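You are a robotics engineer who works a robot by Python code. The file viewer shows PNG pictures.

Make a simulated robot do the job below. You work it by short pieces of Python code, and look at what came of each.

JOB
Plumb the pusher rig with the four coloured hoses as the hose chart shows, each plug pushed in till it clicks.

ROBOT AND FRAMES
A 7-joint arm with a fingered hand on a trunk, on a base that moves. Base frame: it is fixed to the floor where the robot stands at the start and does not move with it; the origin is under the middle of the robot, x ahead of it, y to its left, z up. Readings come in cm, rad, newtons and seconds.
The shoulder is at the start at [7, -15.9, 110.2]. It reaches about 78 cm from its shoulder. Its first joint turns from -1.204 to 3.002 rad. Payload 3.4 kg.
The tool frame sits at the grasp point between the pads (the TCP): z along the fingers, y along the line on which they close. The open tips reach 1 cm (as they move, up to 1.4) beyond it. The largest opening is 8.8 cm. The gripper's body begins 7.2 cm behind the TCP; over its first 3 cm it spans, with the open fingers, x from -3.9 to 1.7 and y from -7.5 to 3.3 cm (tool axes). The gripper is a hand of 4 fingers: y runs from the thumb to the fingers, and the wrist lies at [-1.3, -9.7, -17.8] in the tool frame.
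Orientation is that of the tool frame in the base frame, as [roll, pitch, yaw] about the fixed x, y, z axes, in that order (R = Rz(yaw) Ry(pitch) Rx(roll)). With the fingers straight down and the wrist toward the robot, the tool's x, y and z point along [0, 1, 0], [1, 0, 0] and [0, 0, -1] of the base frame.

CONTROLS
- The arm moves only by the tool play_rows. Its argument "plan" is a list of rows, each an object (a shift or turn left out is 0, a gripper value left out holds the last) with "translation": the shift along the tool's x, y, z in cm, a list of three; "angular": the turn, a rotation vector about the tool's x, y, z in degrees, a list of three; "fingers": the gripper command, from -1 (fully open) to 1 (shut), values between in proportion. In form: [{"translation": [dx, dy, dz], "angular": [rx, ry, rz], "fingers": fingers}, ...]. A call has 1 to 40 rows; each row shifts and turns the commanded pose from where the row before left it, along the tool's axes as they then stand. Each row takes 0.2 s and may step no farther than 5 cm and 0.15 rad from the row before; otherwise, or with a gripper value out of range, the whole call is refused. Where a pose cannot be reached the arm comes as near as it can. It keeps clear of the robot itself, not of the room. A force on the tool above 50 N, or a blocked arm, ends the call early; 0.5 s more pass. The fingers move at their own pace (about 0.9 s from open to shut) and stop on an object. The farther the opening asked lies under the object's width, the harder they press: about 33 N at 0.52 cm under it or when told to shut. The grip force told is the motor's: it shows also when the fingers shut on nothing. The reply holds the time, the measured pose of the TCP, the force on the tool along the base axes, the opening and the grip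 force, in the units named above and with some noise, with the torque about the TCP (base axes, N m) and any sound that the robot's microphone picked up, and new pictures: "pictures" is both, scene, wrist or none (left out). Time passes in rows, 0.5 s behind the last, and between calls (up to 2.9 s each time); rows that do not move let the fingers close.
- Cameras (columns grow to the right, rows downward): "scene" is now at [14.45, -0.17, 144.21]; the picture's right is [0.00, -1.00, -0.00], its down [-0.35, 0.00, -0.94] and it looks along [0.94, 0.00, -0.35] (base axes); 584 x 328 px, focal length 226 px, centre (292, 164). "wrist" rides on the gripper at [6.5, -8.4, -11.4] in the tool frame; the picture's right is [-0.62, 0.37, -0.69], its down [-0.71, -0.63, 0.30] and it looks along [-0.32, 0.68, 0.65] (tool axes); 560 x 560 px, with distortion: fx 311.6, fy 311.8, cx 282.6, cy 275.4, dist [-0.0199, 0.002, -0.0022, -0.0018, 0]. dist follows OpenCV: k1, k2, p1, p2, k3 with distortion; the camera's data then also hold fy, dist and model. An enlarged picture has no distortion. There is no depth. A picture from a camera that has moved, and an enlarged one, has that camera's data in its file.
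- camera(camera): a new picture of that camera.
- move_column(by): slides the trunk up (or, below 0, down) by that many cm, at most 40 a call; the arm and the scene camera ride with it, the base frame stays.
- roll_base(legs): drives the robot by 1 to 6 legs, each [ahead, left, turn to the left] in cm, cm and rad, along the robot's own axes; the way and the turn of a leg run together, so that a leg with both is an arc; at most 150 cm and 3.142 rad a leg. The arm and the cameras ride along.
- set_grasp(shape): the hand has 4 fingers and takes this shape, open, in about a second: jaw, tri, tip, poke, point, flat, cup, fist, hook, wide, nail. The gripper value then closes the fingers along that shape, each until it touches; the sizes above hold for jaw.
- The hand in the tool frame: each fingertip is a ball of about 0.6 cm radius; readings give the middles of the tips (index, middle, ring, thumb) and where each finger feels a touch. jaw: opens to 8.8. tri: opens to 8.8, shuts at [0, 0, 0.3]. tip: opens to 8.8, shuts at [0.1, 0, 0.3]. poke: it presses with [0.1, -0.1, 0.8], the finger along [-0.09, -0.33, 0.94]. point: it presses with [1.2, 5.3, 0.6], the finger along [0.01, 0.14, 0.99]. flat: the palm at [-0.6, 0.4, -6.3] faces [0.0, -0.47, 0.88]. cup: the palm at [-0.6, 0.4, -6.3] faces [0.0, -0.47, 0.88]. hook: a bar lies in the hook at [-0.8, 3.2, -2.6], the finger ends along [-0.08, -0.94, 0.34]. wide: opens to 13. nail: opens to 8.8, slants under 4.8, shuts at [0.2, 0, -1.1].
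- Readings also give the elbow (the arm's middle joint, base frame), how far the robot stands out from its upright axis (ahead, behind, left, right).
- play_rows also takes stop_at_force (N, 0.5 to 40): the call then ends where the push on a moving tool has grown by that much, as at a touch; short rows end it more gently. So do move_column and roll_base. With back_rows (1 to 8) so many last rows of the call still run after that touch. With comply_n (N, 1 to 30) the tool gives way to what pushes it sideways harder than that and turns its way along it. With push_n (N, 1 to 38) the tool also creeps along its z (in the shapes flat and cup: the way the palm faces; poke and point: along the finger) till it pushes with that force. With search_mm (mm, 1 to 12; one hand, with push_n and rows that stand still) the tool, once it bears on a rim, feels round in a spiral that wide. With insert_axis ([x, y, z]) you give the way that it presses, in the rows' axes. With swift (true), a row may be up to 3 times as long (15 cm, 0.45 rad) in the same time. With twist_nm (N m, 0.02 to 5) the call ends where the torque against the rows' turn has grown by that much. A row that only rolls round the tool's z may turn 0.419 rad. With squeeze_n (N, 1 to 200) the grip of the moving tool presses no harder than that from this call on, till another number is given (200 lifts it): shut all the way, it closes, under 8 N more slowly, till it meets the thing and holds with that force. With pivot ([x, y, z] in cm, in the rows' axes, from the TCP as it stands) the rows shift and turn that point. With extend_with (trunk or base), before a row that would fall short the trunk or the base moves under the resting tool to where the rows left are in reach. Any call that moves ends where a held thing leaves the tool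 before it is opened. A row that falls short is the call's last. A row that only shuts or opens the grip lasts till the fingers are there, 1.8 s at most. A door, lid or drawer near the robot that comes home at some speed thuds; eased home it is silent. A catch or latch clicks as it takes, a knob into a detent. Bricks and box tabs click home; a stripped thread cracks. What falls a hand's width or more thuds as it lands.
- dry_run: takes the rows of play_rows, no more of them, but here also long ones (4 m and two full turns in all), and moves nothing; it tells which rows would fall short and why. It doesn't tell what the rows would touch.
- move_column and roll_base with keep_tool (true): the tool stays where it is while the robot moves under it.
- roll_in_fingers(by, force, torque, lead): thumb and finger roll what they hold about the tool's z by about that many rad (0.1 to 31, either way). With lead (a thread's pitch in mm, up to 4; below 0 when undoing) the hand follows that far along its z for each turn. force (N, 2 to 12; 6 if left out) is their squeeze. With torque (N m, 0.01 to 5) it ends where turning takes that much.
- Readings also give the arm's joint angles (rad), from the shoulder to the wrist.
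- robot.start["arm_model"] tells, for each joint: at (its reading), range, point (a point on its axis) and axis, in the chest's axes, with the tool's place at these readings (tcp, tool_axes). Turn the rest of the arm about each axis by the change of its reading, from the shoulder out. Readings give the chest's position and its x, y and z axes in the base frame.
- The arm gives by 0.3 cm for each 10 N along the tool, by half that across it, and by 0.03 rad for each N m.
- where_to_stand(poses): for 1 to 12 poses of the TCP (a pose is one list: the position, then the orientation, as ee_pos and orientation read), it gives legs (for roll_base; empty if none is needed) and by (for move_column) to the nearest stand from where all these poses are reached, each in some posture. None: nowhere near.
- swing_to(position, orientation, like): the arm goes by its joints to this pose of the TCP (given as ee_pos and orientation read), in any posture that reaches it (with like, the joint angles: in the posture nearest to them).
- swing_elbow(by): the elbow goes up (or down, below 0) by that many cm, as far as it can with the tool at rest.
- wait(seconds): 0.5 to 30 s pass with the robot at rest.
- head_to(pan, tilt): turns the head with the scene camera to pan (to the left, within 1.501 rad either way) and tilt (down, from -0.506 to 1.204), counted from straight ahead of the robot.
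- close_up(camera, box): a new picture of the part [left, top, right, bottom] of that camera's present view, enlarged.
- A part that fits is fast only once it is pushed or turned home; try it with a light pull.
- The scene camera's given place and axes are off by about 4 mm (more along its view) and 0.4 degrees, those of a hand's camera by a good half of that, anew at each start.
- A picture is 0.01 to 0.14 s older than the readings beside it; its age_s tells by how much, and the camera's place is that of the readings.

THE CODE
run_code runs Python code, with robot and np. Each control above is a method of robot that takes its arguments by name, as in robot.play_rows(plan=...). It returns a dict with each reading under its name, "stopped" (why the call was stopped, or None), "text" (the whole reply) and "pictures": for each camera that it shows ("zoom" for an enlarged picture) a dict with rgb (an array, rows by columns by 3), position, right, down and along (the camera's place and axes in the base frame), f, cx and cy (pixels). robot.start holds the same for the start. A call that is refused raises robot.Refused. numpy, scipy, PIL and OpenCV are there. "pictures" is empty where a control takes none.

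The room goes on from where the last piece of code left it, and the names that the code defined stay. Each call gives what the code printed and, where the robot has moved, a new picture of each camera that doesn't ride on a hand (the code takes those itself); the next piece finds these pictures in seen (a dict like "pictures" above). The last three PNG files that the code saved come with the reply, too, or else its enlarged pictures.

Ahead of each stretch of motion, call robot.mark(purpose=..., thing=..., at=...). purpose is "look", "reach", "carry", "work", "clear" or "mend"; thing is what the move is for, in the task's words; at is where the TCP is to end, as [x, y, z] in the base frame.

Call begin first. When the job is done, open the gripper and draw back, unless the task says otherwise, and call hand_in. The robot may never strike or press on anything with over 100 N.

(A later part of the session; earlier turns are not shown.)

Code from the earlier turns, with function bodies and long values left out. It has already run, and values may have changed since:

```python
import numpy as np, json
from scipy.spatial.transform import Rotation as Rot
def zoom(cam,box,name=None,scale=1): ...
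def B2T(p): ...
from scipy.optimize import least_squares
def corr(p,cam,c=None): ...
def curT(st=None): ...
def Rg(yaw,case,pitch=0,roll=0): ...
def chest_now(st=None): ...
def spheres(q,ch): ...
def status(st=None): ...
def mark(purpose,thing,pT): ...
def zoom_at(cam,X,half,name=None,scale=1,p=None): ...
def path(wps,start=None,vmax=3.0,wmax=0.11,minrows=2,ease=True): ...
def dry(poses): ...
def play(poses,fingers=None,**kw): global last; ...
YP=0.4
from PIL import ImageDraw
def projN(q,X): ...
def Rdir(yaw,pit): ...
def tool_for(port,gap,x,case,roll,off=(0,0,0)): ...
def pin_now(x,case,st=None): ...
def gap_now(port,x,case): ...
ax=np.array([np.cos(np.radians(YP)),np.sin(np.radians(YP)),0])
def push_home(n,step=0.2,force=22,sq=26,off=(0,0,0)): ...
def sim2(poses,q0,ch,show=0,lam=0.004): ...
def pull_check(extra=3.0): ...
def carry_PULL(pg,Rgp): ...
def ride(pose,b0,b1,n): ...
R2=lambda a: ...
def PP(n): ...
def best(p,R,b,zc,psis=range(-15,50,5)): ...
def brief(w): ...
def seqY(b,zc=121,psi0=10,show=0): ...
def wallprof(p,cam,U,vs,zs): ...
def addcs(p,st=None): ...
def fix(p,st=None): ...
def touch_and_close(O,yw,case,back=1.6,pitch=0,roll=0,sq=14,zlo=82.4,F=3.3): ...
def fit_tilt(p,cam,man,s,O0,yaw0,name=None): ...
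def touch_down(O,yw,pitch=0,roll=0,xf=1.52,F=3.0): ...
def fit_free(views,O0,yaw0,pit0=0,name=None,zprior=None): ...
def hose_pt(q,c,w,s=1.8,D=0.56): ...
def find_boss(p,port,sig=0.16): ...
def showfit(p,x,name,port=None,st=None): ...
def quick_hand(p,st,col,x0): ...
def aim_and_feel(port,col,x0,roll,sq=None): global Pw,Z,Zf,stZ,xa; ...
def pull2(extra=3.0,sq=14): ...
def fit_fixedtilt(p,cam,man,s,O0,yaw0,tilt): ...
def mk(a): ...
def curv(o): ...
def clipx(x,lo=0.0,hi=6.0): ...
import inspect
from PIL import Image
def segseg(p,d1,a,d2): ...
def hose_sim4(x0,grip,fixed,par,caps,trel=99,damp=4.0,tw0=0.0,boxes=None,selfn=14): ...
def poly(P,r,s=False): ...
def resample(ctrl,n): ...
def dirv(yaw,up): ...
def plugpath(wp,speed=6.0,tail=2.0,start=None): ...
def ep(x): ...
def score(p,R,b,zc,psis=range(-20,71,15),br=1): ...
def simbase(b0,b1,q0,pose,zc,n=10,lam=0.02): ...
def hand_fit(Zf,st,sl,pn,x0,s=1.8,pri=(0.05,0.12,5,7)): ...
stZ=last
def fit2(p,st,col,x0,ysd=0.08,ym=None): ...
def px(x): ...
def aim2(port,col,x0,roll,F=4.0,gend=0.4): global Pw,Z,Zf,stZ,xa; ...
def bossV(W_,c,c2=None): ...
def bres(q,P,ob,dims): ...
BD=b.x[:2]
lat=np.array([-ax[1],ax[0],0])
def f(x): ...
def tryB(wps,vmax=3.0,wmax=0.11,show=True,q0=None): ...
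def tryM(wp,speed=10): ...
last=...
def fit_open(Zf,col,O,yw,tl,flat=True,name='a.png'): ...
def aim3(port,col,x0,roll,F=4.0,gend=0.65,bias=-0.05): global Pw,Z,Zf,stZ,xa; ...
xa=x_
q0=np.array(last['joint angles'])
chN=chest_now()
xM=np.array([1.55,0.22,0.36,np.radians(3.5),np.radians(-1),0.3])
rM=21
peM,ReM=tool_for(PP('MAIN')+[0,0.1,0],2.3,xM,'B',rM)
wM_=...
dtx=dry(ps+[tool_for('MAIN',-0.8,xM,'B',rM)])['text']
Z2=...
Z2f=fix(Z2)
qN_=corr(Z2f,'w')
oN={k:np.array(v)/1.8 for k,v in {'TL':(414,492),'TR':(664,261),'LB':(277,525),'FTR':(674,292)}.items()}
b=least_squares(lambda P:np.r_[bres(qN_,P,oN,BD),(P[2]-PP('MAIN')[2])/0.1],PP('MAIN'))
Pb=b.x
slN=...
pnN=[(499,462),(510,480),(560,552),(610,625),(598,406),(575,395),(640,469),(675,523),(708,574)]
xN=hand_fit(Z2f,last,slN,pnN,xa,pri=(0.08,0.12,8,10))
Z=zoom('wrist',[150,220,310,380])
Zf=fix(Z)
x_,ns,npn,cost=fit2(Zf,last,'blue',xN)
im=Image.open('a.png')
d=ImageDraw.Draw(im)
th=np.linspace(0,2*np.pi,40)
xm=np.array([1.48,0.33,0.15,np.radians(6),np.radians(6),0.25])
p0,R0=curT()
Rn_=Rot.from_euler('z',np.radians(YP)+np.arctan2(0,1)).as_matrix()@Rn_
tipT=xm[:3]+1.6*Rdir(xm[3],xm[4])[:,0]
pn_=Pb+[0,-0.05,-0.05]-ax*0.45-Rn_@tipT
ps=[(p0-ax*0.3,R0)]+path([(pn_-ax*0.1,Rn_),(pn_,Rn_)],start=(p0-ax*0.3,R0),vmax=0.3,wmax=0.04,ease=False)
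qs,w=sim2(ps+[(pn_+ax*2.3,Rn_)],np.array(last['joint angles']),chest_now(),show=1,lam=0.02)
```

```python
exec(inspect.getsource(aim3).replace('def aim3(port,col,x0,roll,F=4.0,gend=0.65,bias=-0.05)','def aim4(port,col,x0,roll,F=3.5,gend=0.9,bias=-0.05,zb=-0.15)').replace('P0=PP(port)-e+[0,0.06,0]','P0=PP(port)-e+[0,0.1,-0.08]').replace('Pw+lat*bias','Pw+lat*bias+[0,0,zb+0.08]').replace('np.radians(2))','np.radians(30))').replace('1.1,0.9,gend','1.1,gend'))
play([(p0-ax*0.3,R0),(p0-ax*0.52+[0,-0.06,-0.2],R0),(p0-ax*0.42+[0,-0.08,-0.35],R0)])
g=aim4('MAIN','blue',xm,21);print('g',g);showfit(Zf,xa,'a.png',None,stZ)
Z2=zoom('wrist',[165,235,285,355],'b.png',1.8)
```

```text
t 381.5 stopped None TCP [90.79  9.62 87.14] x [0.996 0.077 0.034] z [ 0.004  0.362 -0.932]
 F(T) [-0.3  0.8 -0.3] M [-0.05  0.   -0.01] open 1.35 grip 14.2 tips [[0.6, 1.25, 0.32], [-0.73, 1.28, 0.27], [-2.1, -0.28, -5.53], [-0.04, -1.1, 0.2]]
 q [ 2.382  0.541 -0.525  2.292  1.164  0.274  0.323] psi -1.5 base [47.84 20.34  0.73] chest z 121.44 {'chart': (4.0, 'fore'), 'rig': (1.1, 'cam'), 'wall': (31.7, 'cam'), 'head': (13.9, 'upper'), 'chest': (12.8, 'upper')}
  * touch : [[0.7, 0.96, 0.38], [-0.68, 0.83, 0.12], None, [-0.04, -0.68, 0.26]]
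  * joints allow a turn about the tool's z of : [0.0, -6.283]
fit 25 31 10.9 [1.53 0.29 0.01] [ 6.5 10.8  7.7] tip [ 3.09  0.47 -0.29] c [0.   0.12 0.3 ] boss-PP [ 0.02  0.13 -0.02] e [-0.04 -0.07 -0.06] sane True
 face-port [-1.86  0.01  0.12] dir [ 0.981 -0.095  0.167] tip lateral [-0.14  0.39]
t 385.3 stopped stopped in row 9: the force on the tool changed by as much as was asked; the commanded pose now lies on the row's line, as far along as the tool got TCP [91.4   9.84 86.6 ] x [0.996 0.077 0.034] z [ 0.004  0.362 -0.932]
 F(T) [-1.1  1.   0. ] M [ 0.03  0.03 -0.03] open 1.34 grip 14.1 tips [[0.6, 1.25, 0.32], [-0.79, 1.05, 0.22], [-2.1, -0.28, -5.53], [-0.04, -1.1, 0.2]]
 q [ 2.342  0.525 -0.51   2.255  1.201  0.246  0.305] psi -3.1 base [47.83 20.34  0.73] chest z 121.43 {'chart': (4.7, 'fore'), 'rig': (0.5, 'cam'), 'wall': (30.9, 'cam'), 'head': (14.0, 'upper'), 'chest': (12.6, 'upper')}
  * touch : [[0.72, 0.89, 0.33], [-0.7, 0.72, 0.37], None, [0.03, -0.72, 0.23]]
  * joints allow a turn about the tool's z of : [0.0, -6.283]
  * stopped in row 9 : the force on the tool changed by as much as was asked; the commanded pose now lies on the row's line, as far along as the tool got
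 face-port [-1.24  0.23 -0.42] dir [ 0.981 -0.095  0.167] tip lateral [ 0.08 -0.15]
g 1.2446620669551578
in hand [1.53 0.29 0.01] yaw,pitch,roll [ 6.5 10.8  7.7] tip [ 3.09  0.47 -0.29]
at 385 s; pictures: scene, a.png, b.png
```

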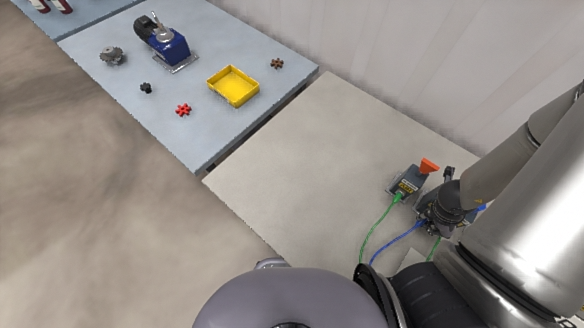

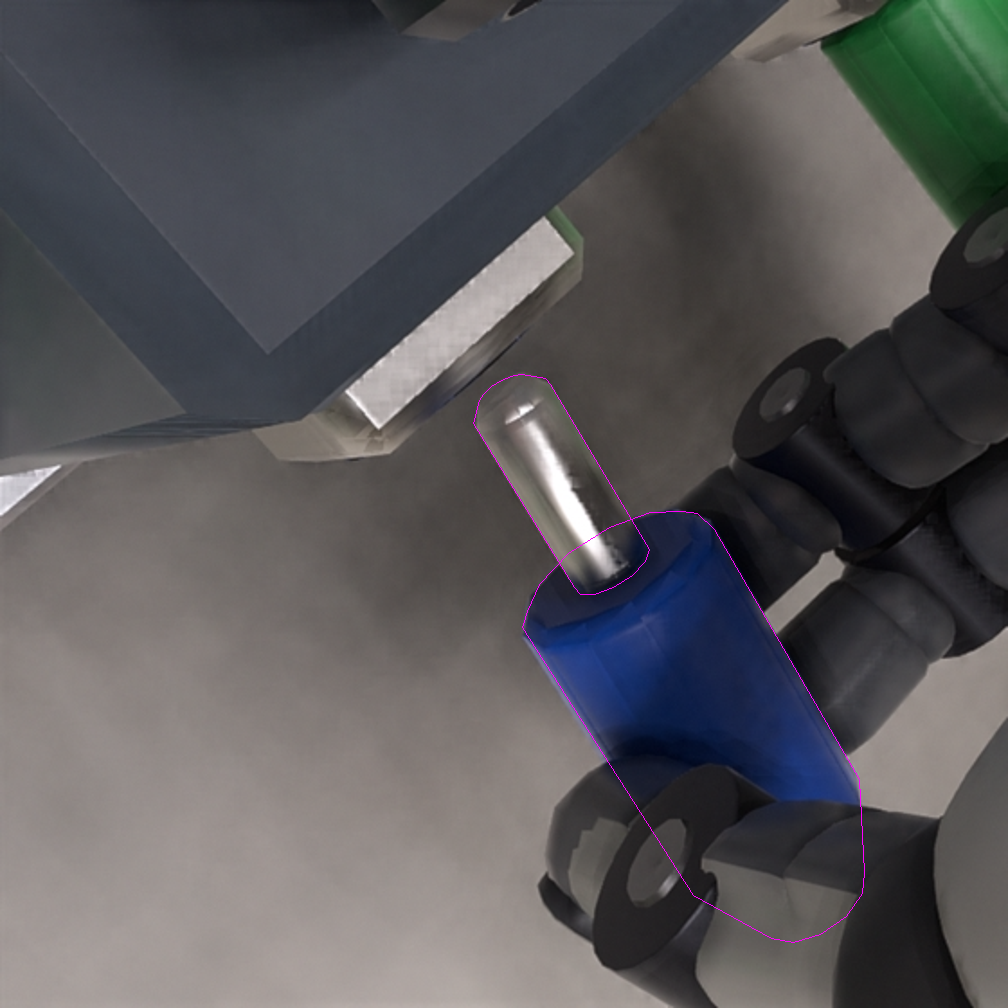

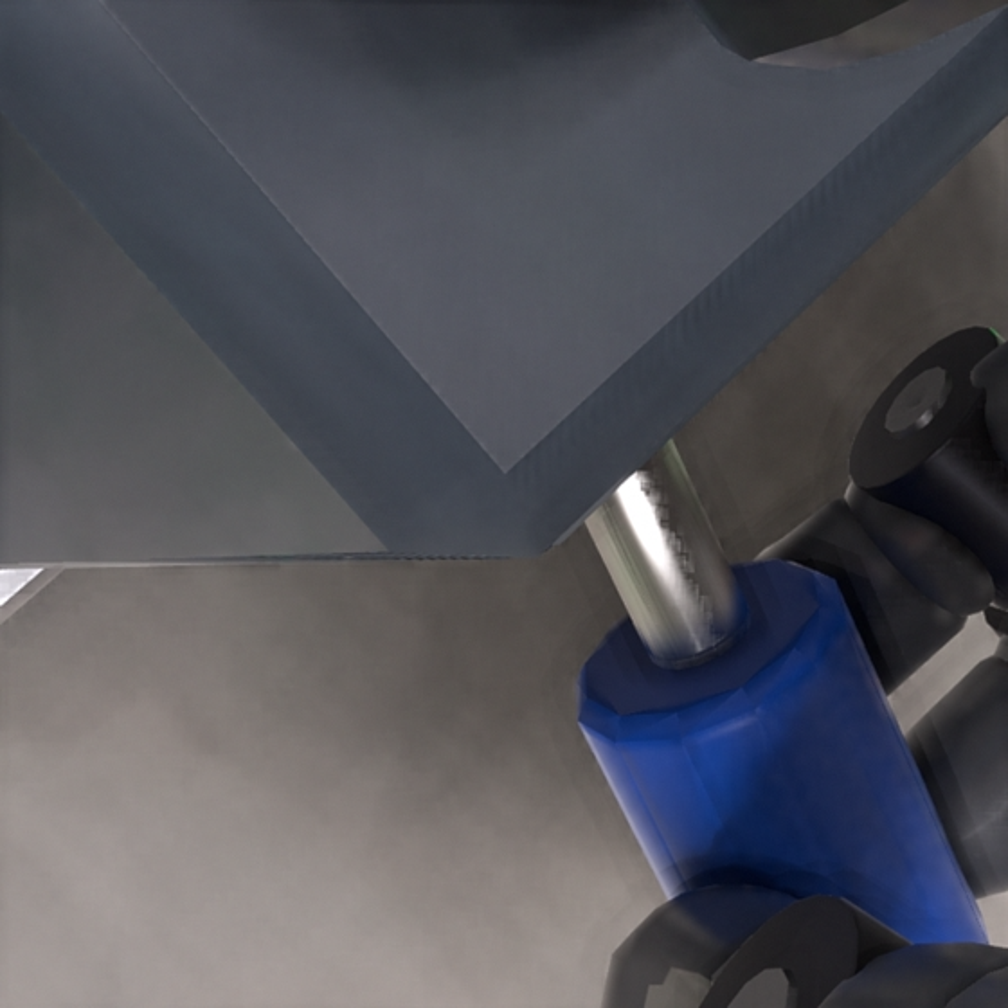

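```python
Z2f=fix(Z2);qN_=corr(Z2f,'w')
slN=[(577,722),(605,779),(635,837),(664,896),(581,675),(595,650),(628,616),(735,566),(775,560),(795,562),(835,580),(870,663),(910,758),(950,852),(985,935)]
pnN=[(586,523),(605,565),(626,610),(675,442),(700,494),(728,556)]
xN=hand_fit(Z2f,last,slN,pnN,xa,pri=(0.08,0.12,8,10));gap_now(Pb,xN,'B');O_,d_,t_=pin_now(xN,'B');print('tip-port',(t_-Pb).round(2))
showfit(Z2f,xN,'a.png')
im=Image.open('a.png');d=ImageDraw.Draw(im);th=np.linspace(0,2*np.pi,40)
d.line([tuple(a) for a in projN(qN_,Pb+np.column_stack([0*th,0.33*np.cos(th),0.33*np.sin(th)]))*1.8],fill='lime');im.save('a.png')
print('cam e',(B2T(Z2['position'])-B2T(Z2f['position'])).round(2))
```

```text
4.3 [ 1.52  0.23 -0.13] [ 7.9 17.9 25.3]
4.3 [ 1.52  0.23 -0.13] [ 8.  17.9 -4.7]
4.3 [ 1.52  0.23 -0.13] [ 7.9 17.9 25.3]
12.8 [ 1.53  0.3  -0.06] [11.7 14.6 10.3]
sd [0.02 0.05 0.06 1.24 1.19 1.81]
 face-port [-1.28  0.24 -0.16] dir [ 0.949 -0.16   0.271] tip lateral [-0.02  0.28]
tip-port [ 0.24 -0.02  0.28]
in hand [ 1.52  0.23 -0.13] yaw,pitch,roll [ 7.9 17.9 25.3] tip [ 3.03  0.44 -0.62]
cam e [ 0.   -0.2  -0.16]
at 385 s; pictures: a.png
```

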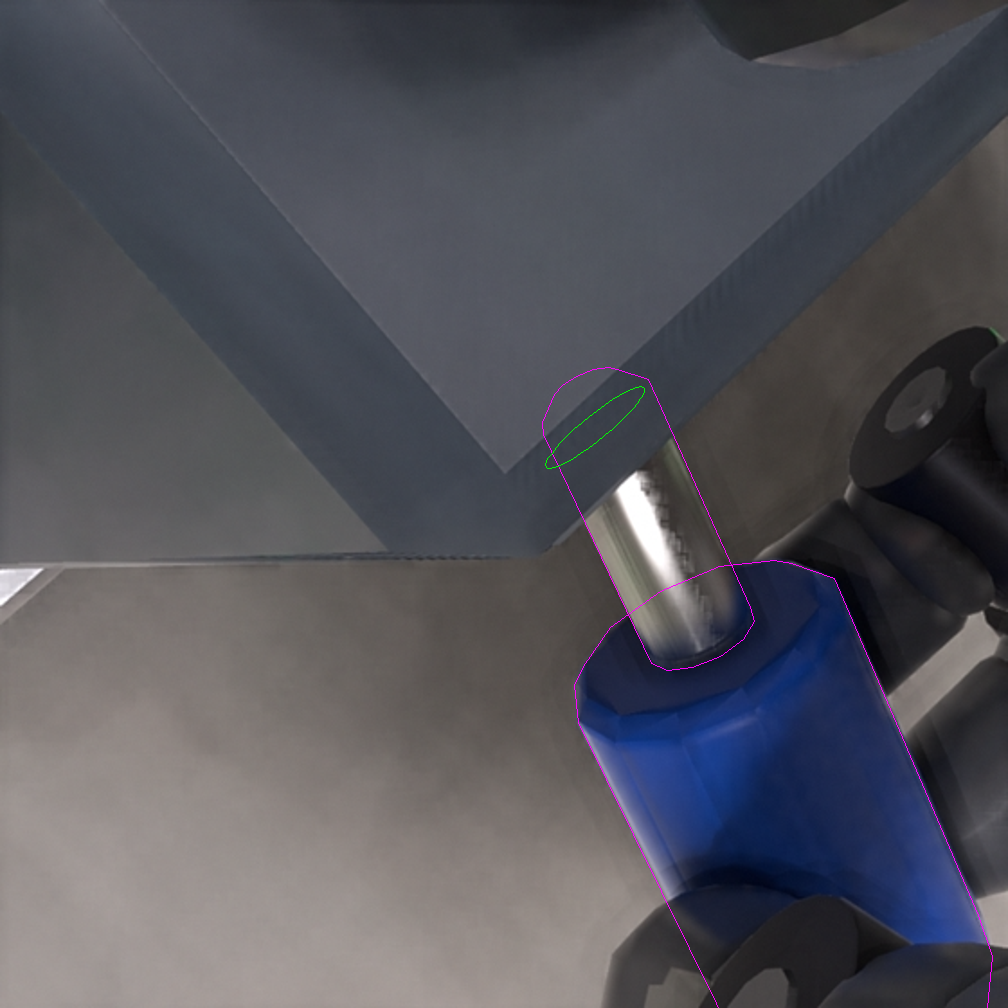

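```python
p0,R0=curT();sh=np.array([0,-0.38,0.66])
ps=[(p0+ax*a_+sh*s_,R0) for a_,s_ in ((0.14,0.05),(0.26,0.22),(0.36,0.42),(0.46,0.62),(0.56,0.82),(0.66,1.0),(0.76,1.0))]
play(ps,stop_at_force=8)
Z2=zoom('wrist',[165,235,285,355],'b.png',1.8);Z=zoom('wrist',[150,220,310,380],'a.png',1.8)
Zs=zoom_at('scene',PP('MAIN')-ax*1.5,16,'c.png',2)
```

```text
t 387.5 stopped stopped in row 7: the force on the tool changed by as much as was asked; the commanded pose now lies on the row's line, as far along as the tool got TCP [91.58  9.29 87.13] x [0.997 0.077 0.025] z [-0.005  0.362 -0.932]
 F(T) [-3.8  0.7 -1.3] M [-0.05  0.06 -0.03] open 1.27 grip 13.6 tips [[0.78, 1.24, 0.36], [-0.79, 1.05, 0.22], [-2.1, -0.28, -5.53], [-0.17, -1.14, 0.16]]
 q [ 2.33   0.473 -0.545  2.25   1.253  0.175  0.265] psi -7.1 base [47.84 20.34  0.73] chest z 121.33 {'chart': (4.8, 'fore'), 'rig': (1.1, 'cam'), 'wall': (30.7, 'cam'), 'head': (13.8, 'upper'), 'chest': (12.3, 'upper')}
  * touch : [[0.67, 0.85, 0.21], [-0.73, 0.75, 0.34], None, [-0.1, -0.78, 0.3]]
  * joints allow a turn about the tool's z of : [0.0, -6.283]
  * stopped in row 7 : the force on the tool changed by as much as was asked; the commanded pose now lies on the row's line, as far along as the tool got
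at 388 s; pictures: scene, b.png, a.png, c.png
```

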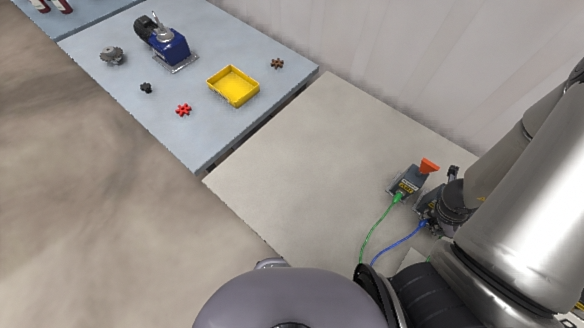

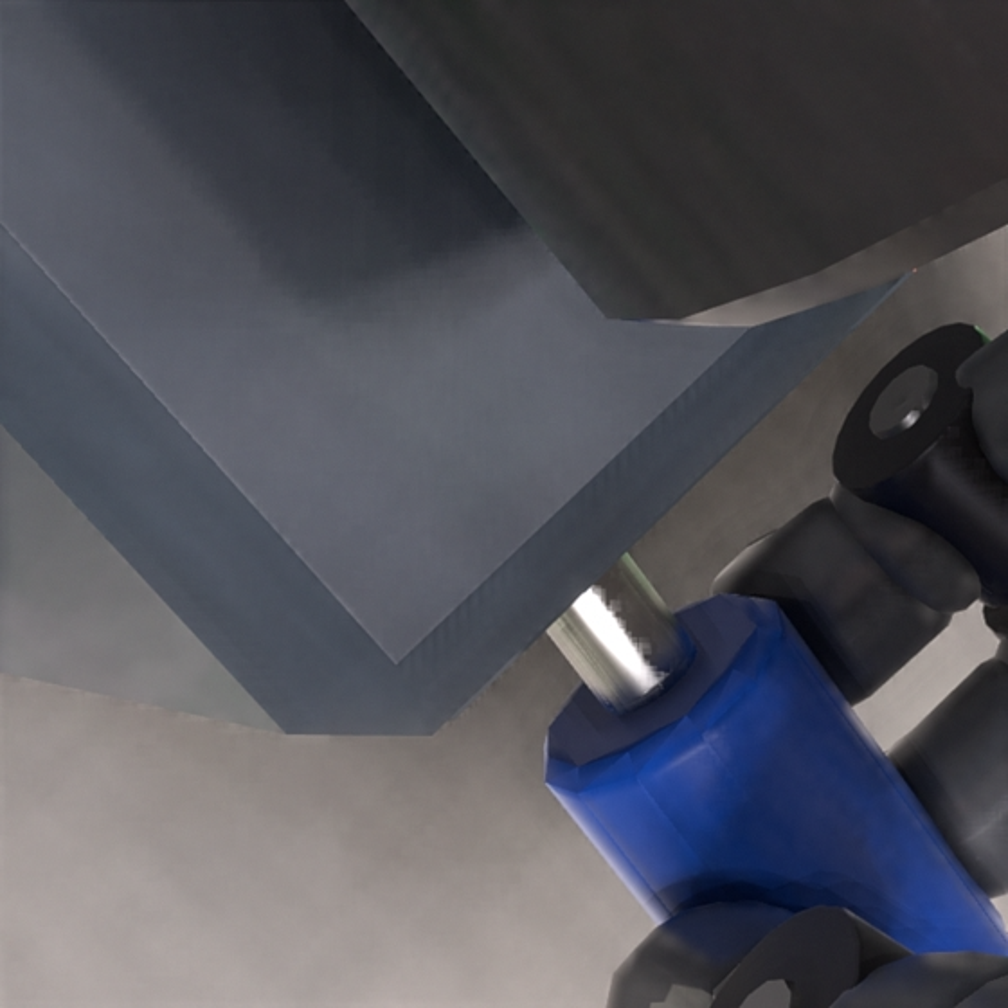

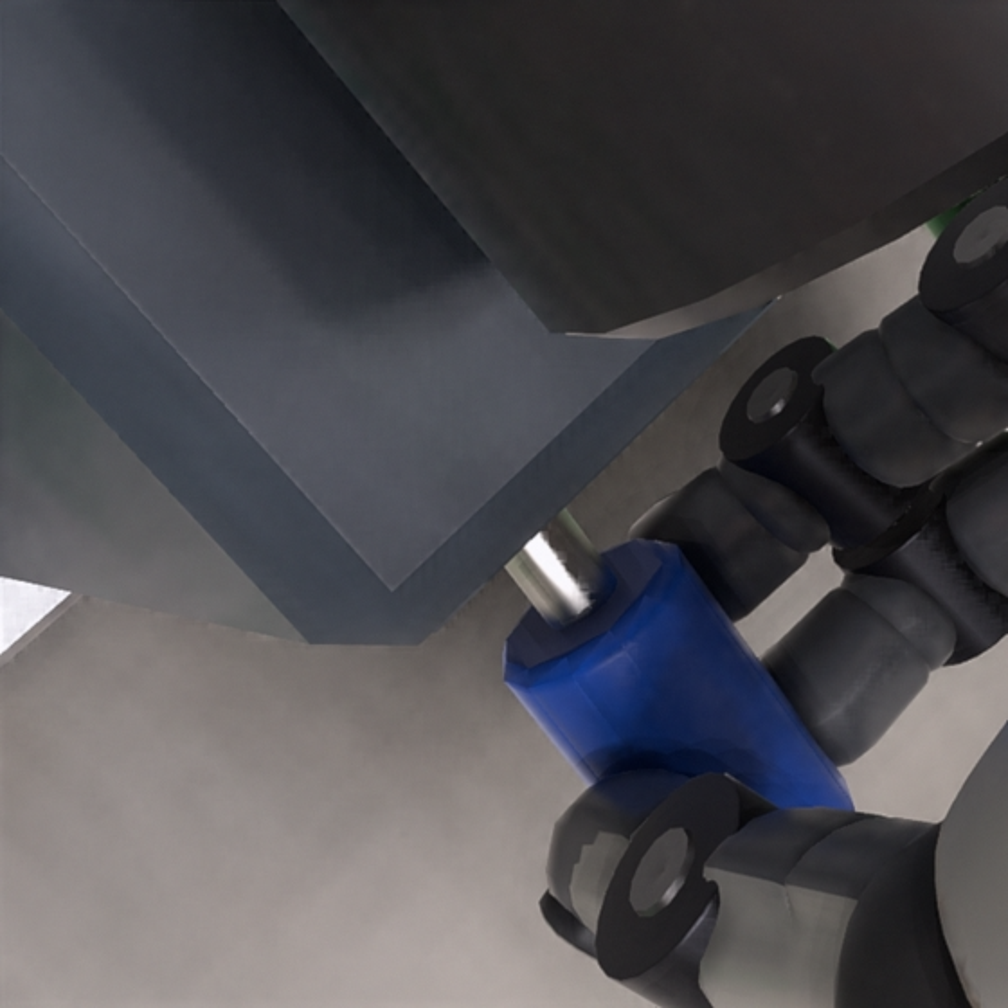

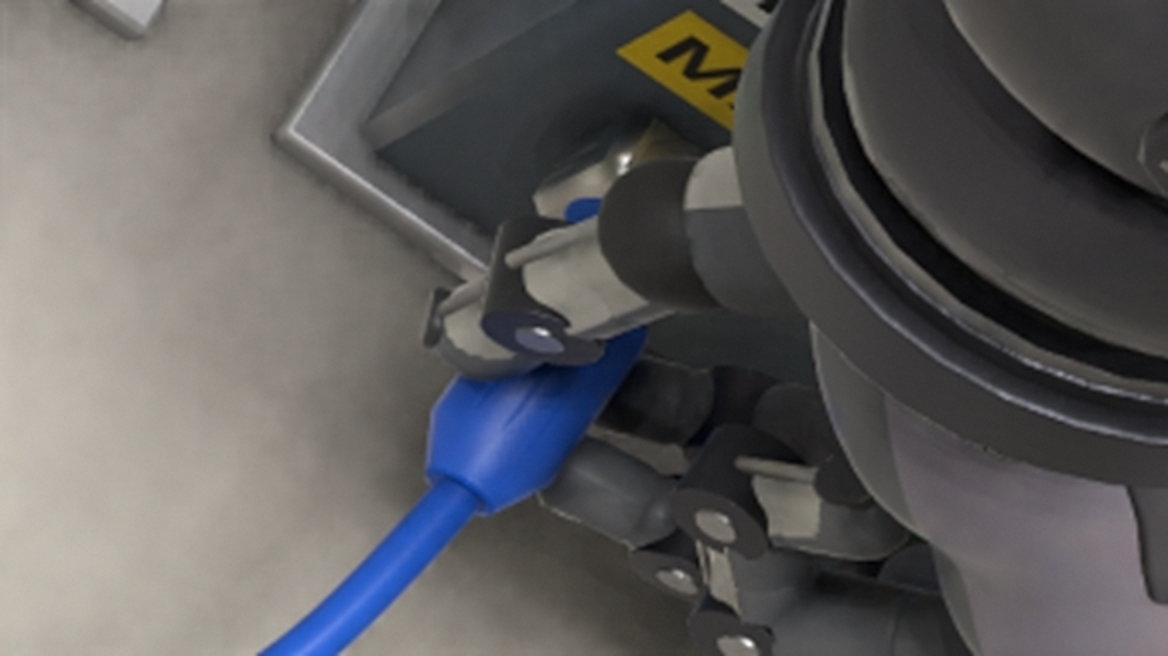

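```python
Z2f=fix(Z2);qN_=corr(Z2f,'w')
slN=[(545,783),(585,831),(620,873),(658,917),(548,728),(565,703),(583,685),(678,614),(720,594),(745,595),(776,601),(830,674),(890,758),(950,841),(1003,915)]
pnN=[(548,633),(565,657),(580,679),(628,553),(648,579),(670,608)]
xN=hand_fit(Z2f,last,slN,pnN,np.array([1.35,0.15,0.25,0.08,0.08,0.3]),pri=(0.08,0.12,8,10));gap_now(Pb,xN,'B');O_,d_,t_=pin_now(xN,'B');print('tip-port',(t_-Pb).round(2))
showfit(Z2f,xN,'a.png')
im=Image.open('a.png');d=ImageDraw.Draw(im)
d.line([tuple(a) for a in projN(qN_,Pb+np.column_stack([0*th,0.33*np.cos(th),0.33*np.sin(th)]))*1.8],fill='lime');im.save('a.png')
print('cam e',(B2T(Z2['position'])-B2T(Z2f['position'])).round(2),(B2T(Z['position'])-B2T(fix(Z)['position'])).round(2),'ax',ax.round(3))
```

```text
9.4 [1.47 0.15 0.34] [ 7.4  1.9 15.6]
9.4 [1.47 0.15 0.34] [ 7.4  1.9 15.6]
9.6 [1.45 0.18 0.38] [ 6.6  2.6 -3.9]
9.6 [1.45 0.18 0.38] [ 6.6  2.6 26.1]
sd [0.03 0.06 0.08 1.18 1.48 2.92]
 face-port [-1.16 -0.06 -0.05] dir [ 0.998 -0.055  0.009] tip lateral [-0.15 -0.04]
tip-port [ 0.44 -0.15 -0.04]
in hand [1.47 0.15 0.34] yaw,pitch,roll [ 7.4  1.9 15.6] tip [3.06 0.35 0.29]
cam e [0.01 0.16 0.01] [0.01 0.16 0.01] ax [1.    0.007 0.   ]
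at 388 s; pictures: a.png
```

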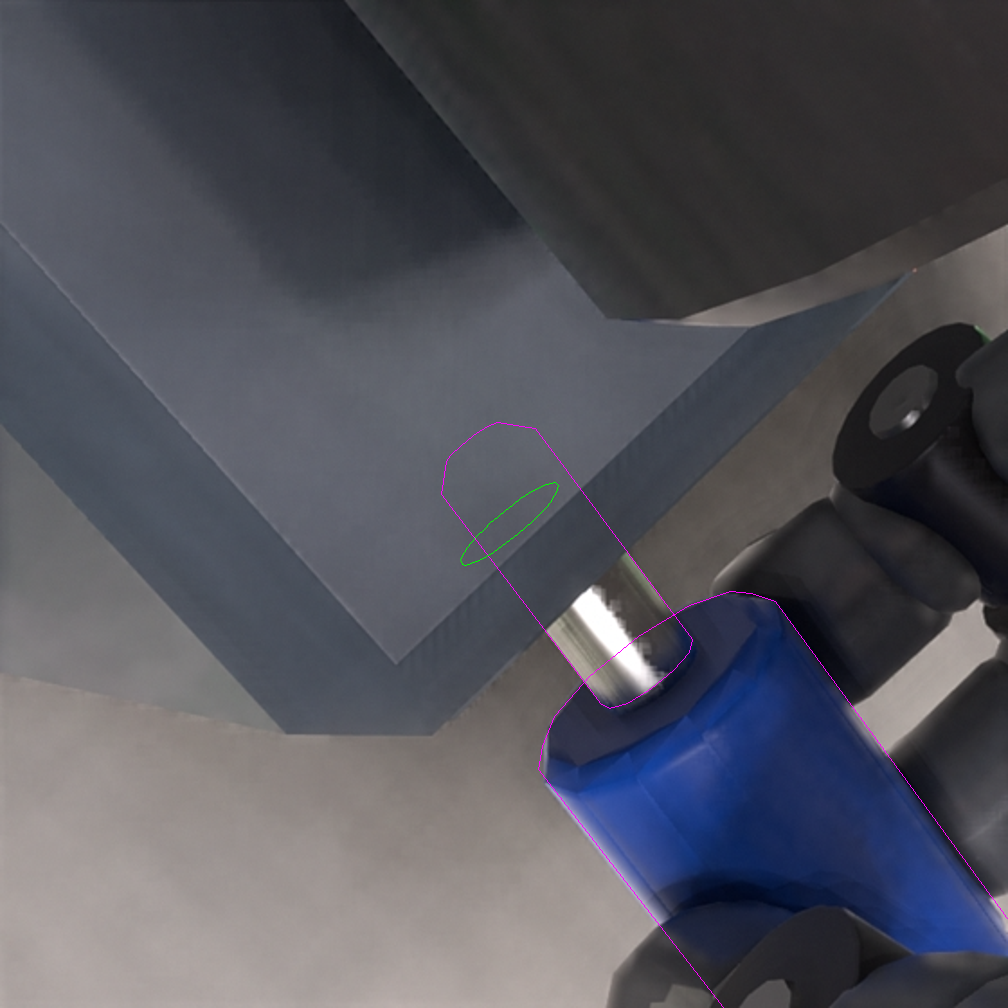

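```python
p0,R0=curT();xa=xN
Rq=Rot.from_euler('z',-4,degrees=True).as_matrix()@R0@Rot.from_euler('x',-1.5,degrees=True).as_matrix()
ps=path([(p0+ax*0.08,Rq)],vmax=1,wmax=0.04,ease=False);qs,w=sim2(ps+[(p0+ax*1.5,Rq)],np.array(last['joint angles']),chest_now(),show=1,lam=0.02);print(brief(w))
if w['rig'][0]>0.6:
    play(ps,squeeze_n=33)
    ok=push_home(13,force=23,sq=33,off=lat*0.04);g=gap_now(Pb,xa,'B');print('snap',ok,'g',g)
    if ok: print('held',pull2())
    Z=zoom('wrist',[150,220,310,380],'a.png',1.8);Zs=zoom_at('scene',PP('MAIN')-ax*1.5,16,'c.png',2)
```

```text
0 [91.6  9.3 87.1] [ 2.31  0.45 -0.55  2.24  1.33  0.16  0.24] psi -9 jm (0.27, 4) chart (5.0, 'fore') rig (1.3, 'cam')
   1 [91.7  9.3 87.1] [ 2.28  0.39 -0.55  2.24  1.42  0.12  0.22] psi -12 jm (0.27, 4) chart (5.3, 'fore') rig (1.2, 'cam')
   2 [93.1  9.3 87.1] [ 2.35  0.52 -0.52  2.19  1.62  0.25 -0.06] psi -3 jm (0.33, 4) chart (6.2, 'fore') rig (1.2, 'cam')
{'chart': (5.0, 'fore', 0), 'rig': (1.2, 'cam', 1), 'head': (13.7, 'upper', 1), 'jm': (0.27, 4, 0), '-step': (-0.28, '', 2)}
t 388.6 stopped None TCP [91.61  9.31 87.01] x [1.    0.011 0.027] z [ 0.022  0.335 -0.942]
 F(T) [-7.6  0.3 -1. ] M [ 0.02  0.07 -0.03] open 0.85 grip 32.7 tips [[1.04, 1.12, 0.29], [-0.69, 1.02, 0.21], [-2.1, -0.28, -5.53], [0.04, -0.99, 0.13]]
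 q [ 2.274  0.393 -0.539  2.243  1.389  0.129  0.26 ] psi -11.8 base [47.83 20.34  0.73] chest z 121.24 {'chart': (5.3, 'fore'), 'rig': (1.0, 'cam'), 'wall': (30.4, 'cam'), 'head': (13.7, 'upper'), 'chest': (11.8, 'upper')}
  * touch : [[0.97, 0.87, 0.27], [-0.59, 0.82, 0.29], None, [0.0, -0.66, 0.15]]
  * joints allow a turn about the tool's z of : [0.0, 0.0]
t 391.6 stopped None TCP [93.24  9.2  87.49] x [1.    0.006 0.019] z [ 0.016  0.334 -0.942]
 F(T) [-24.1  -2.4   3. ] M [-0.03  0.11 -0.2 ] open 0.88 grip 33.0 tips [[0.61, 1.02, 0.21], [-0.8, 0.99, 0.29], [-2.1, -0.28, -5.53], [-0.59, -1.03, 0.1]]
 q [ 2.068  0.106 -0.667  2.168  1.342 -0.234  0.482] psi -34.3 base [47.83 20.33  0.73] chest z 121.22 {'chart': (6.6, 'fore'), 'rig': (1.3, 'hand9'), 'wall': (28.7, 'cam'), 'head': (13.6, 'upper'), 'chest': (9.6, 'upper')}
  * touch : [[0.74, 0.76, 0.32], [-0.82, 0.67, 0.21], None, [-0.51, -0.74, 0.19]]
  * joints allow a turn about the tool's z of : [2.793, 0.0]
  * heard : snap
 face-port [ 0.5  -0.27  0.3 ] dir [ 0.992 -0.126  0.007] tip lateral [-0.47  0.31]
snap True g -0.502174091597567
t 392.6 stopped stopped in row 3: the force on the tool changed by as much as was asked; the commanded pose now lies on the row's line, as far along as the tool got TCP [93.1   9.17 87.49] x [1.    0.004 0.013] z [ 0.011  0.334 -0.942]
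 F(T) [-9.4 -0.7  2.1] M [-0.    0.09 -0.12] open 1.02 grip 16.8 tips [[0.62, 0.93, 0.35], [-0.8, 0.99, 0.29], [-2.1, -0.28, -5.53], [-0.41, -1.1, 0.22]]
 q [ 2.084  0.115 -0.661  2.183  1.351 -0.218  0.464] psi -33.2 base [47.86 20.34  0.73] chest z 121.21 {'chart': (6.8, 'fore'), 'rig': (1.3, 'cam'), 'wall': (28.6, 'cam'), 'head': (13.5, 'upper'), 'chest': (9.7, 'upper')}
  * touch : [[0.87, 0.78, 0.41], [-0.78, 0.71, 0.31], None, [-0.37, -0.75, 0.3]]
  * joints allow a turn about the tool's z of : [2.793, 0.0]
  * stopped in row 3 : the force on the tool changed by as much as was asked; the commanded pose now lies on the row's line, as far along as the tool got
moved [-0.13 -0.03  0.  ] of 2.08
held True
at 393 s; pictures: scene, a.png, c.png
```

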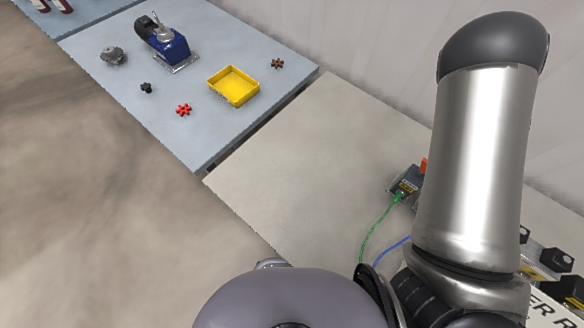

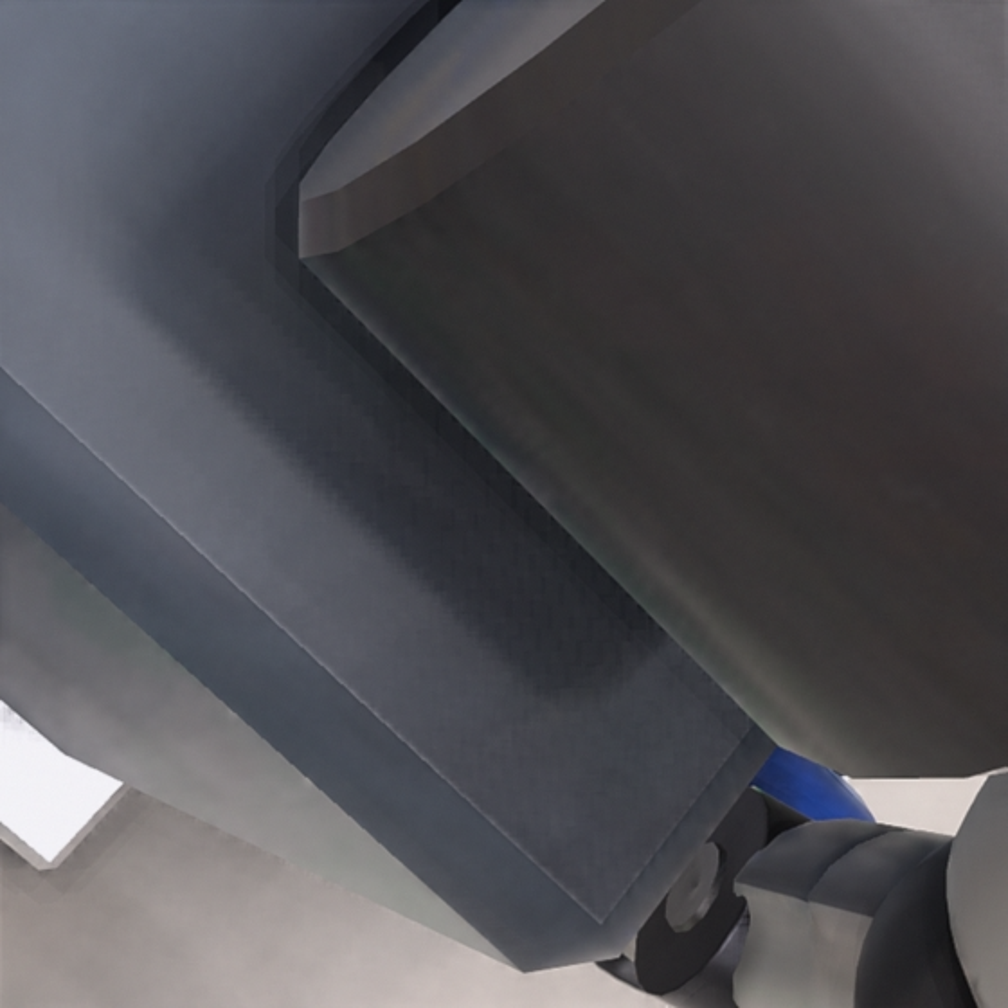

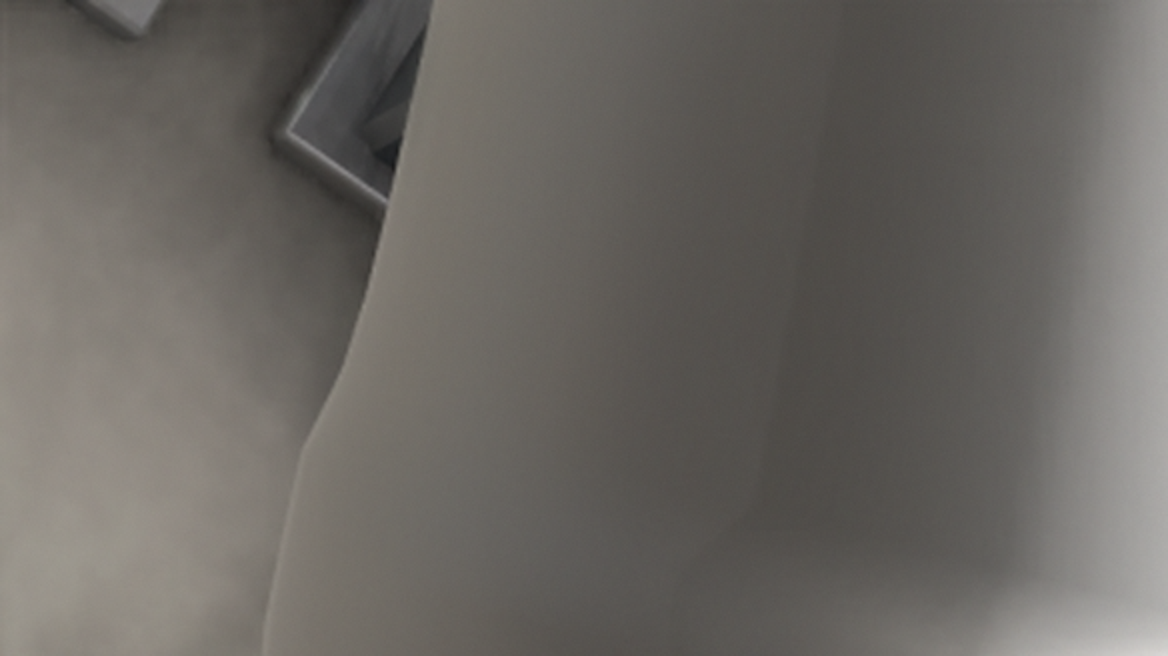

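```python
print(ax,lat)
status()
```

```text
[0.99997563 0.00698126 0.        ] [-0.00698126  0.99997563  0.        ]
t 392.6 stopped stopped in row 3: the force on the tool changed by as much as was asked; the commanded pose now lies on the row's line, as far along as the tool got TCP [93.1   9.17 87.49] x [1.    0.004 0.013] z [ 0.011  0.334 -0.942]
 F(T) [-9.4 -0.7  2.1] M [-0.    0.09 -0.12] open 1.02 grip 16.8 tips [[0.62, 0.93, 0.35], [-0.8, 0.99, 0.29], [-2.1, -0.28, -5.53], [-0.41, -1.1, 0.22]]
 q [ 2.084  0.115 -0.661  2.183  1.351 -0.218  0.464] psi -33.2 base [47.86 20.34  0.73] chest z 121.21 {'chart': (6.8, 'fore'), 'rig': (1.3, 'cam'), 'wall': (28.6, 'cam'), 'head': (13.5, 'upper'), 'chest': (9.7, 'upper')}
  * touch : [[0.87, 0.78, 0.41], [-0.78, 0.71, 0.31], None, [-0.37, -0.75, 0.3]]
  * joints allow a turn about the tool's z of : [2.793, 0.0]
  * stopped in row 3 : the force on the tool changed by as much as was asked; the commanded pose now lies on the row's line, as far along as the tool got
at 393 s; pictures: none, as the robot has not moved
```

```python
p0,R0=curT()
mark('work','blue hose plug in REGULATOR MAIN: light pull check',p0-ax*0.9)
print(pull2())
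```

```text
t 393.6 stopped stopped in row 3: the force on the tool changed by as much as was asked; the commanded pose now lies on the row's line, as far along as the tool got TCP [93.07  9.18 87.48] x [1.    0.008 0.028] z [ 0.024  0.336 -0.942]
 F(T) [-4.   0.8  5.9] M [ 0.01  0.05 -0.05] open 1.03 grip 14.4 tips [[0.62, 0.93, 0.35], [-0.8, 0.99, 0.29], [-2.1, -0.28, -5.53], [-0.33, -1.21, 0.15]]
 q [ 2.128  0.169 -0.635  2.199  1.396 -0.145  0.384] psi -28.9 base [47.84 20.34  0.73] chest z 121.33 {'chart': (6.3, 'fore'), 'rig': (1.4, 'cam'), 'wall': (29.0, 'cam'), 'head': (13.5, 'upper'), 'chest': (10.1, 'upper')}
  * touch : [[0.82, 0.85, 0.25], [-0.87, 0.8, 0.29], None, [-0.38, -0.74, 0.33]]
  * joints allow a turn about the tool's z of : [0.0, 0.0]
  * stopped in row 3 : the force on the tool changed by as much as was asked; the commanded pose now lies on the row's line, as far along as the tool got
moved [-0.04  0.01 -0.01] of 1.03
True
at 394 s; pictures: scene
```

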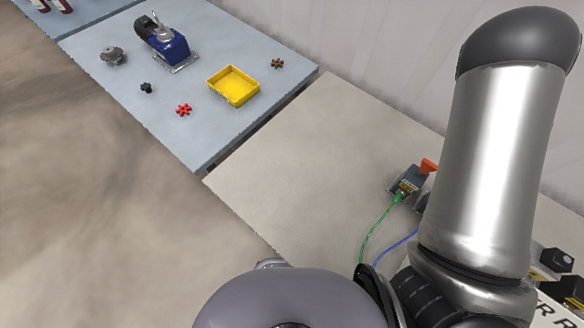

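```python
p0,R0=curT();F=max(0,-B2T(last['ft_force'])[0]);D=(F+3.5)/14;n=3
print(F,D)
play([(p0-ax*D*(i+1)/n,R0) for i in range(n)]+[(p0-ax*D,R0)]*0,stop_at_force=F+3.0,squeeze_n=14)
print('moved',(curT()[0]-p0).round(2))
```

```text
4.04070109706754 0.5386215069333957
t 395.1 stopped stopped in row 3: the force on the tool changed by as much as was asked; the commanded pose now lies on the row's line, as far along as the tool got TCP [92.9   9.17 87.43] x [0.999 0.01  0.032] z [ 0.027  0.333 -0.942]
 F(T) [0.2 0.3 4. ] M [ 0.01  0.01 -0.01] open 1.03 grip 14.2 tips [[0.62, 0.93, 0.35], [-0.8, 0.99, 0.29], [-2.1, -0.28, -5.53], [-0.28, -1.26, 0.14]]
 q [ 2.157  0.202 -0.618  2.211  1.421 -0.096  0.34 ] psi -26.1 base [47.84 20.34  0.73] chest z 121.25 {'chart': (6.2, 'fore'), 'rig': (1.4, 'cam'), 'wall': (29.2, 'cam'), 'head': (13.5, 'upper'), 'chest': (10.4, 'upper')}
  * touch : [[0.8, 0.69, 0.32], [-0.79, 0.66, 0.33], None, [-0.3, -0.76, 0.27]]
  * joints allow a turn about the tool's z of : [0.0, 0.0]
  * stopped in row 3 : the force on the tool changed by as much as was asked; the commanded pose now lies on the row's line, as far along as the tool got
moved [-0.16 -0.01 -0.05]
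at 395 s; pictures: scene
```

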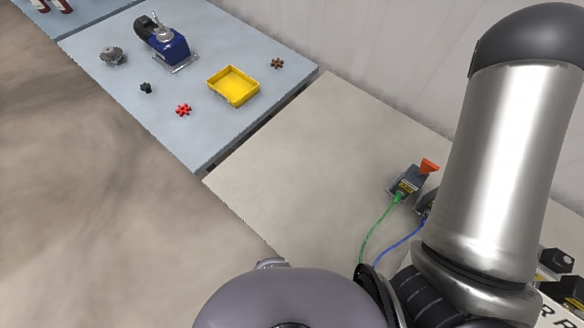

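```python
p0,R0=curT();D=0.5;n=3
play([(p0-ax*D*(i+1)/n,R0) for i in range(n)],stop_at_force=3.5,squeeze_n=14)
print('moved',(curT()[0]-p0).round(2))
zoom_at('wrist',PP('MAIN'),70,'a.png',1)
```

```text
t 396.1 stopped stopped in row 3: the force on the tool changed by as much as was asked; the commanded pose now lies on the row's line, as far along as the tool got TCP [92.91  9.16 87.43] x [0.999 0.01  0.032] z [ 0.027  0.333 -0.942]
 F(T) [-0.3  1.   4. ] M [ 0.02 -0.   -0.04] open 1.03 grip 13.8 tips [[0.62, 0.93, 0.35], [-0.8, 0.99, 0.29], [-2.1, -0.28, -5.53], [-0.44, -1.24, 0.15]]
 q [ 2.155  0.201 -0.62   2.21   1.421 -0.099  0.34 ] psi -26.3 base [47.83 20.34  0.73] chest z 121.26 {'chart': (6.1, 'fore'), 'rig': (1.5, 'cam'), 'wall': (29.2, 'cam'), 'head': (13.5, 'upper'), 'chest': (10.4, 'upper')}
  * touch : [[0.83, 0.74, 0.21], [-0.78, 0.76, 0.45], None, [-0.44, -0.81, 0.31]]
  * joints allow a turn about the tool's z of : [0.0, 0.0]
  * stopped in row 3 : the force on the tool changed by as much as was asked; the commanded pose now lies on the row's line, as far along as the tool got
moved [ 0.01 -0.01  0.  ]
at 396 s; pictures: scene, a.png
```

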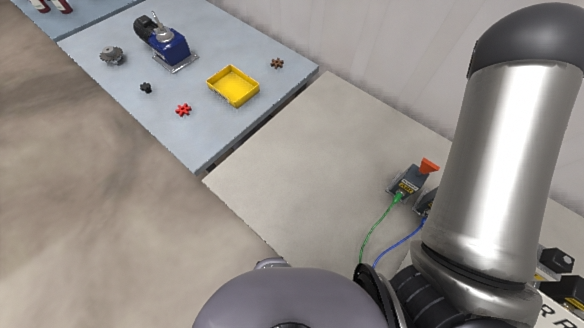

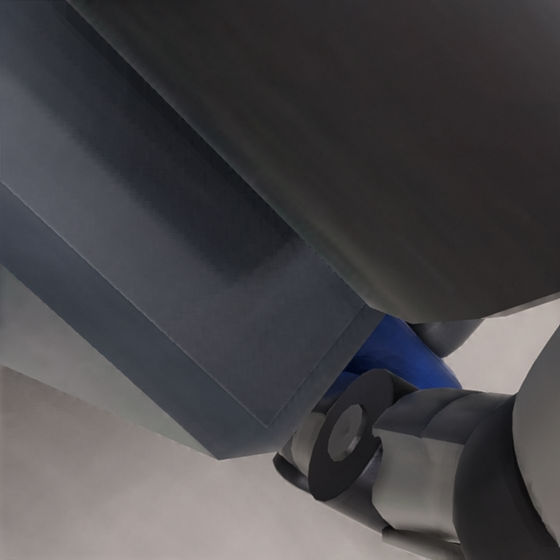

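```python
print(last['head pan, tilt'],B2T(last['elbow']), B2T(seen['scene']['position']))
```

```text
[0.0, 1.1] [ 86.11475512  23.32520206 134.05      ] [ 56.39034872  27.69282888 149.22      ]
at 396 s; pictures: none, as the robot has not moved
```

```python
p0,R0=curT();q0=np.array(last['joint angles']);ch=chest_now()
cam=B2T(seen['scene']['position'])
def occl(q):
    S,r,nm,_=spheres(q,ch);o={}
    for n in ['AIR','MAIN','AUX','IN','A','B','PUSH','PULL']:
        X=np.array(PP(n))-ax*0.5;d=X-cam;L=np.linalg.norm(d);d/=L
        t=np.clip((S-cam)@d,0,L);dist=np.linalg.norm(S-(cam+t[:,None]*d),axis=1)-r
        o[n]=round(float(dist.min()),1)
    return o
up=p0-R0[:,2]*4-ax*1.2
for fin in [((86,24,108),Rg(10,'B',10,0)),((85,30,110),Rg(20,'B',15,0)),((85,40,108),Rg(30,'B',15,0)),((80,45,105),Rg(40,'B',10,0)),((75,40,105),Rg(30,'B',10,0)),((75,30,105),Rg(20,'B',10,0)),((72,45,100),Rg(40,'B',0,0)),((88,50,105),Rg(45,'B',15,0))]:
    ps=path([(up,R0),((91,15,96.5),Rg(3,'B',-1,6)),fin],vmax=3.0)
    qs,w=sim2(ps,q0,ch,0,lam=0.02)
    print(fin[0],len(ps),brief(w));
    if qs is not None: print('   ',qs[-1].round(2),occl(qs[-1]))
```

```text
(86, 24, 108) 12 {'fail': 11}
(85, 30, 110) 13 {'fail': 10}
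(85, 40, 108) 16 {'chart': (4.8, 'hand5', 1), 'rig': (2.1, 'hand9', 0), 'head': (-3.3, 'upper', 13), 'jm': (0.0, 2, 5), '-step': (-0.52, '', 4)}
    [ 2.85 -0.36  0.39  2.04 -0.54 -1.    2.68] {'AIR': -3.1, 'MAIN': -3.7, 'AUX': -4.3, 'IN': -4.3, 'A': -3.5, 'B': -2.7, 'PUSH': -1.3, 'PULL': 0.2}
(80, 45, 105) 17 {'chart': (4.7, 'hand5', 1), 'rig': (2.1, 'hand9', 0), 'head': (-1.5, 'upper', 12), 'jm': (0.01, 2, 6), '-step': (-0.6, '', 4)}
    [ 2.72 -0.37  0.56  1.93 -0.61 -1.07  2.71] {'AIR': -3.3, 'MAIN': -4.9, 'AUX': -4.5, 'IN': -2.7, 'A': -1.7, 'B': -0.9, 'PUSH': 0.6, 'PULL': 2.5}
(75, 40, 105) 17 {'chart': (4.8, 'hand5', 1), 'rig': (2.1, 'hand9', 0), 'head': (-4.4, 'upper', 14), 'jm': (0.0, 2, 9), '-step': (-0.52, '', 4)}
    [ 2.86 -0.38  0.68  2.1  -0.44 -1.08  2.87] {'AIR': -4.1, 'MAIN': -4.9, 'AUX': -4.5, 'IN': -3.6, 'A': -3.0, 'B': -2.3, 'PUSH': -1.3, 'PULL': -0.1}
(75, 30, 105) 14 {'fail': 11}
(72, 45, 100) 18 {'chart': (4.7, 'hand5', 1), 'rig': (2.1, 'hand9', 0), 'head': (1.6, 'upper', 12), 'jm': (0.0, 2, 15), '-step': (-0.6, '', 4)}
    [ 2.51 -0.38  0.74  1.86 -0.63 -1.2   2.86] {'AIR': -5.3, 'MAIN': -3.4, 'AUX': -2.6, 'IN': -1.4, 'A': -0.4, 'B': 0.6, 'PUSH': 2.4, 'PULL': 4.9}
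(88, 50, 105) 18 {'chart': (4.7, 'hand5', 1), 'rig': (2.1, 'hand9', 0), 'head': (0.5, 'upper', 11), 'jm': (0.0, 2, 11), '-step': (-0.6, '', 4)}
    [ 2.54 -0.35  0.4   1.7  -0.79 -1.02  2.63] {'AIR': -4.4, 'MAIN': -3.9, 'AUX': -3.2, 'IN': -2.0, 'A': -1.0, 'B': 0.0, 'PUSH': 1.9, 'PULL': 4.4}
at 396 s; pictures: none, as the robot has not moved
```

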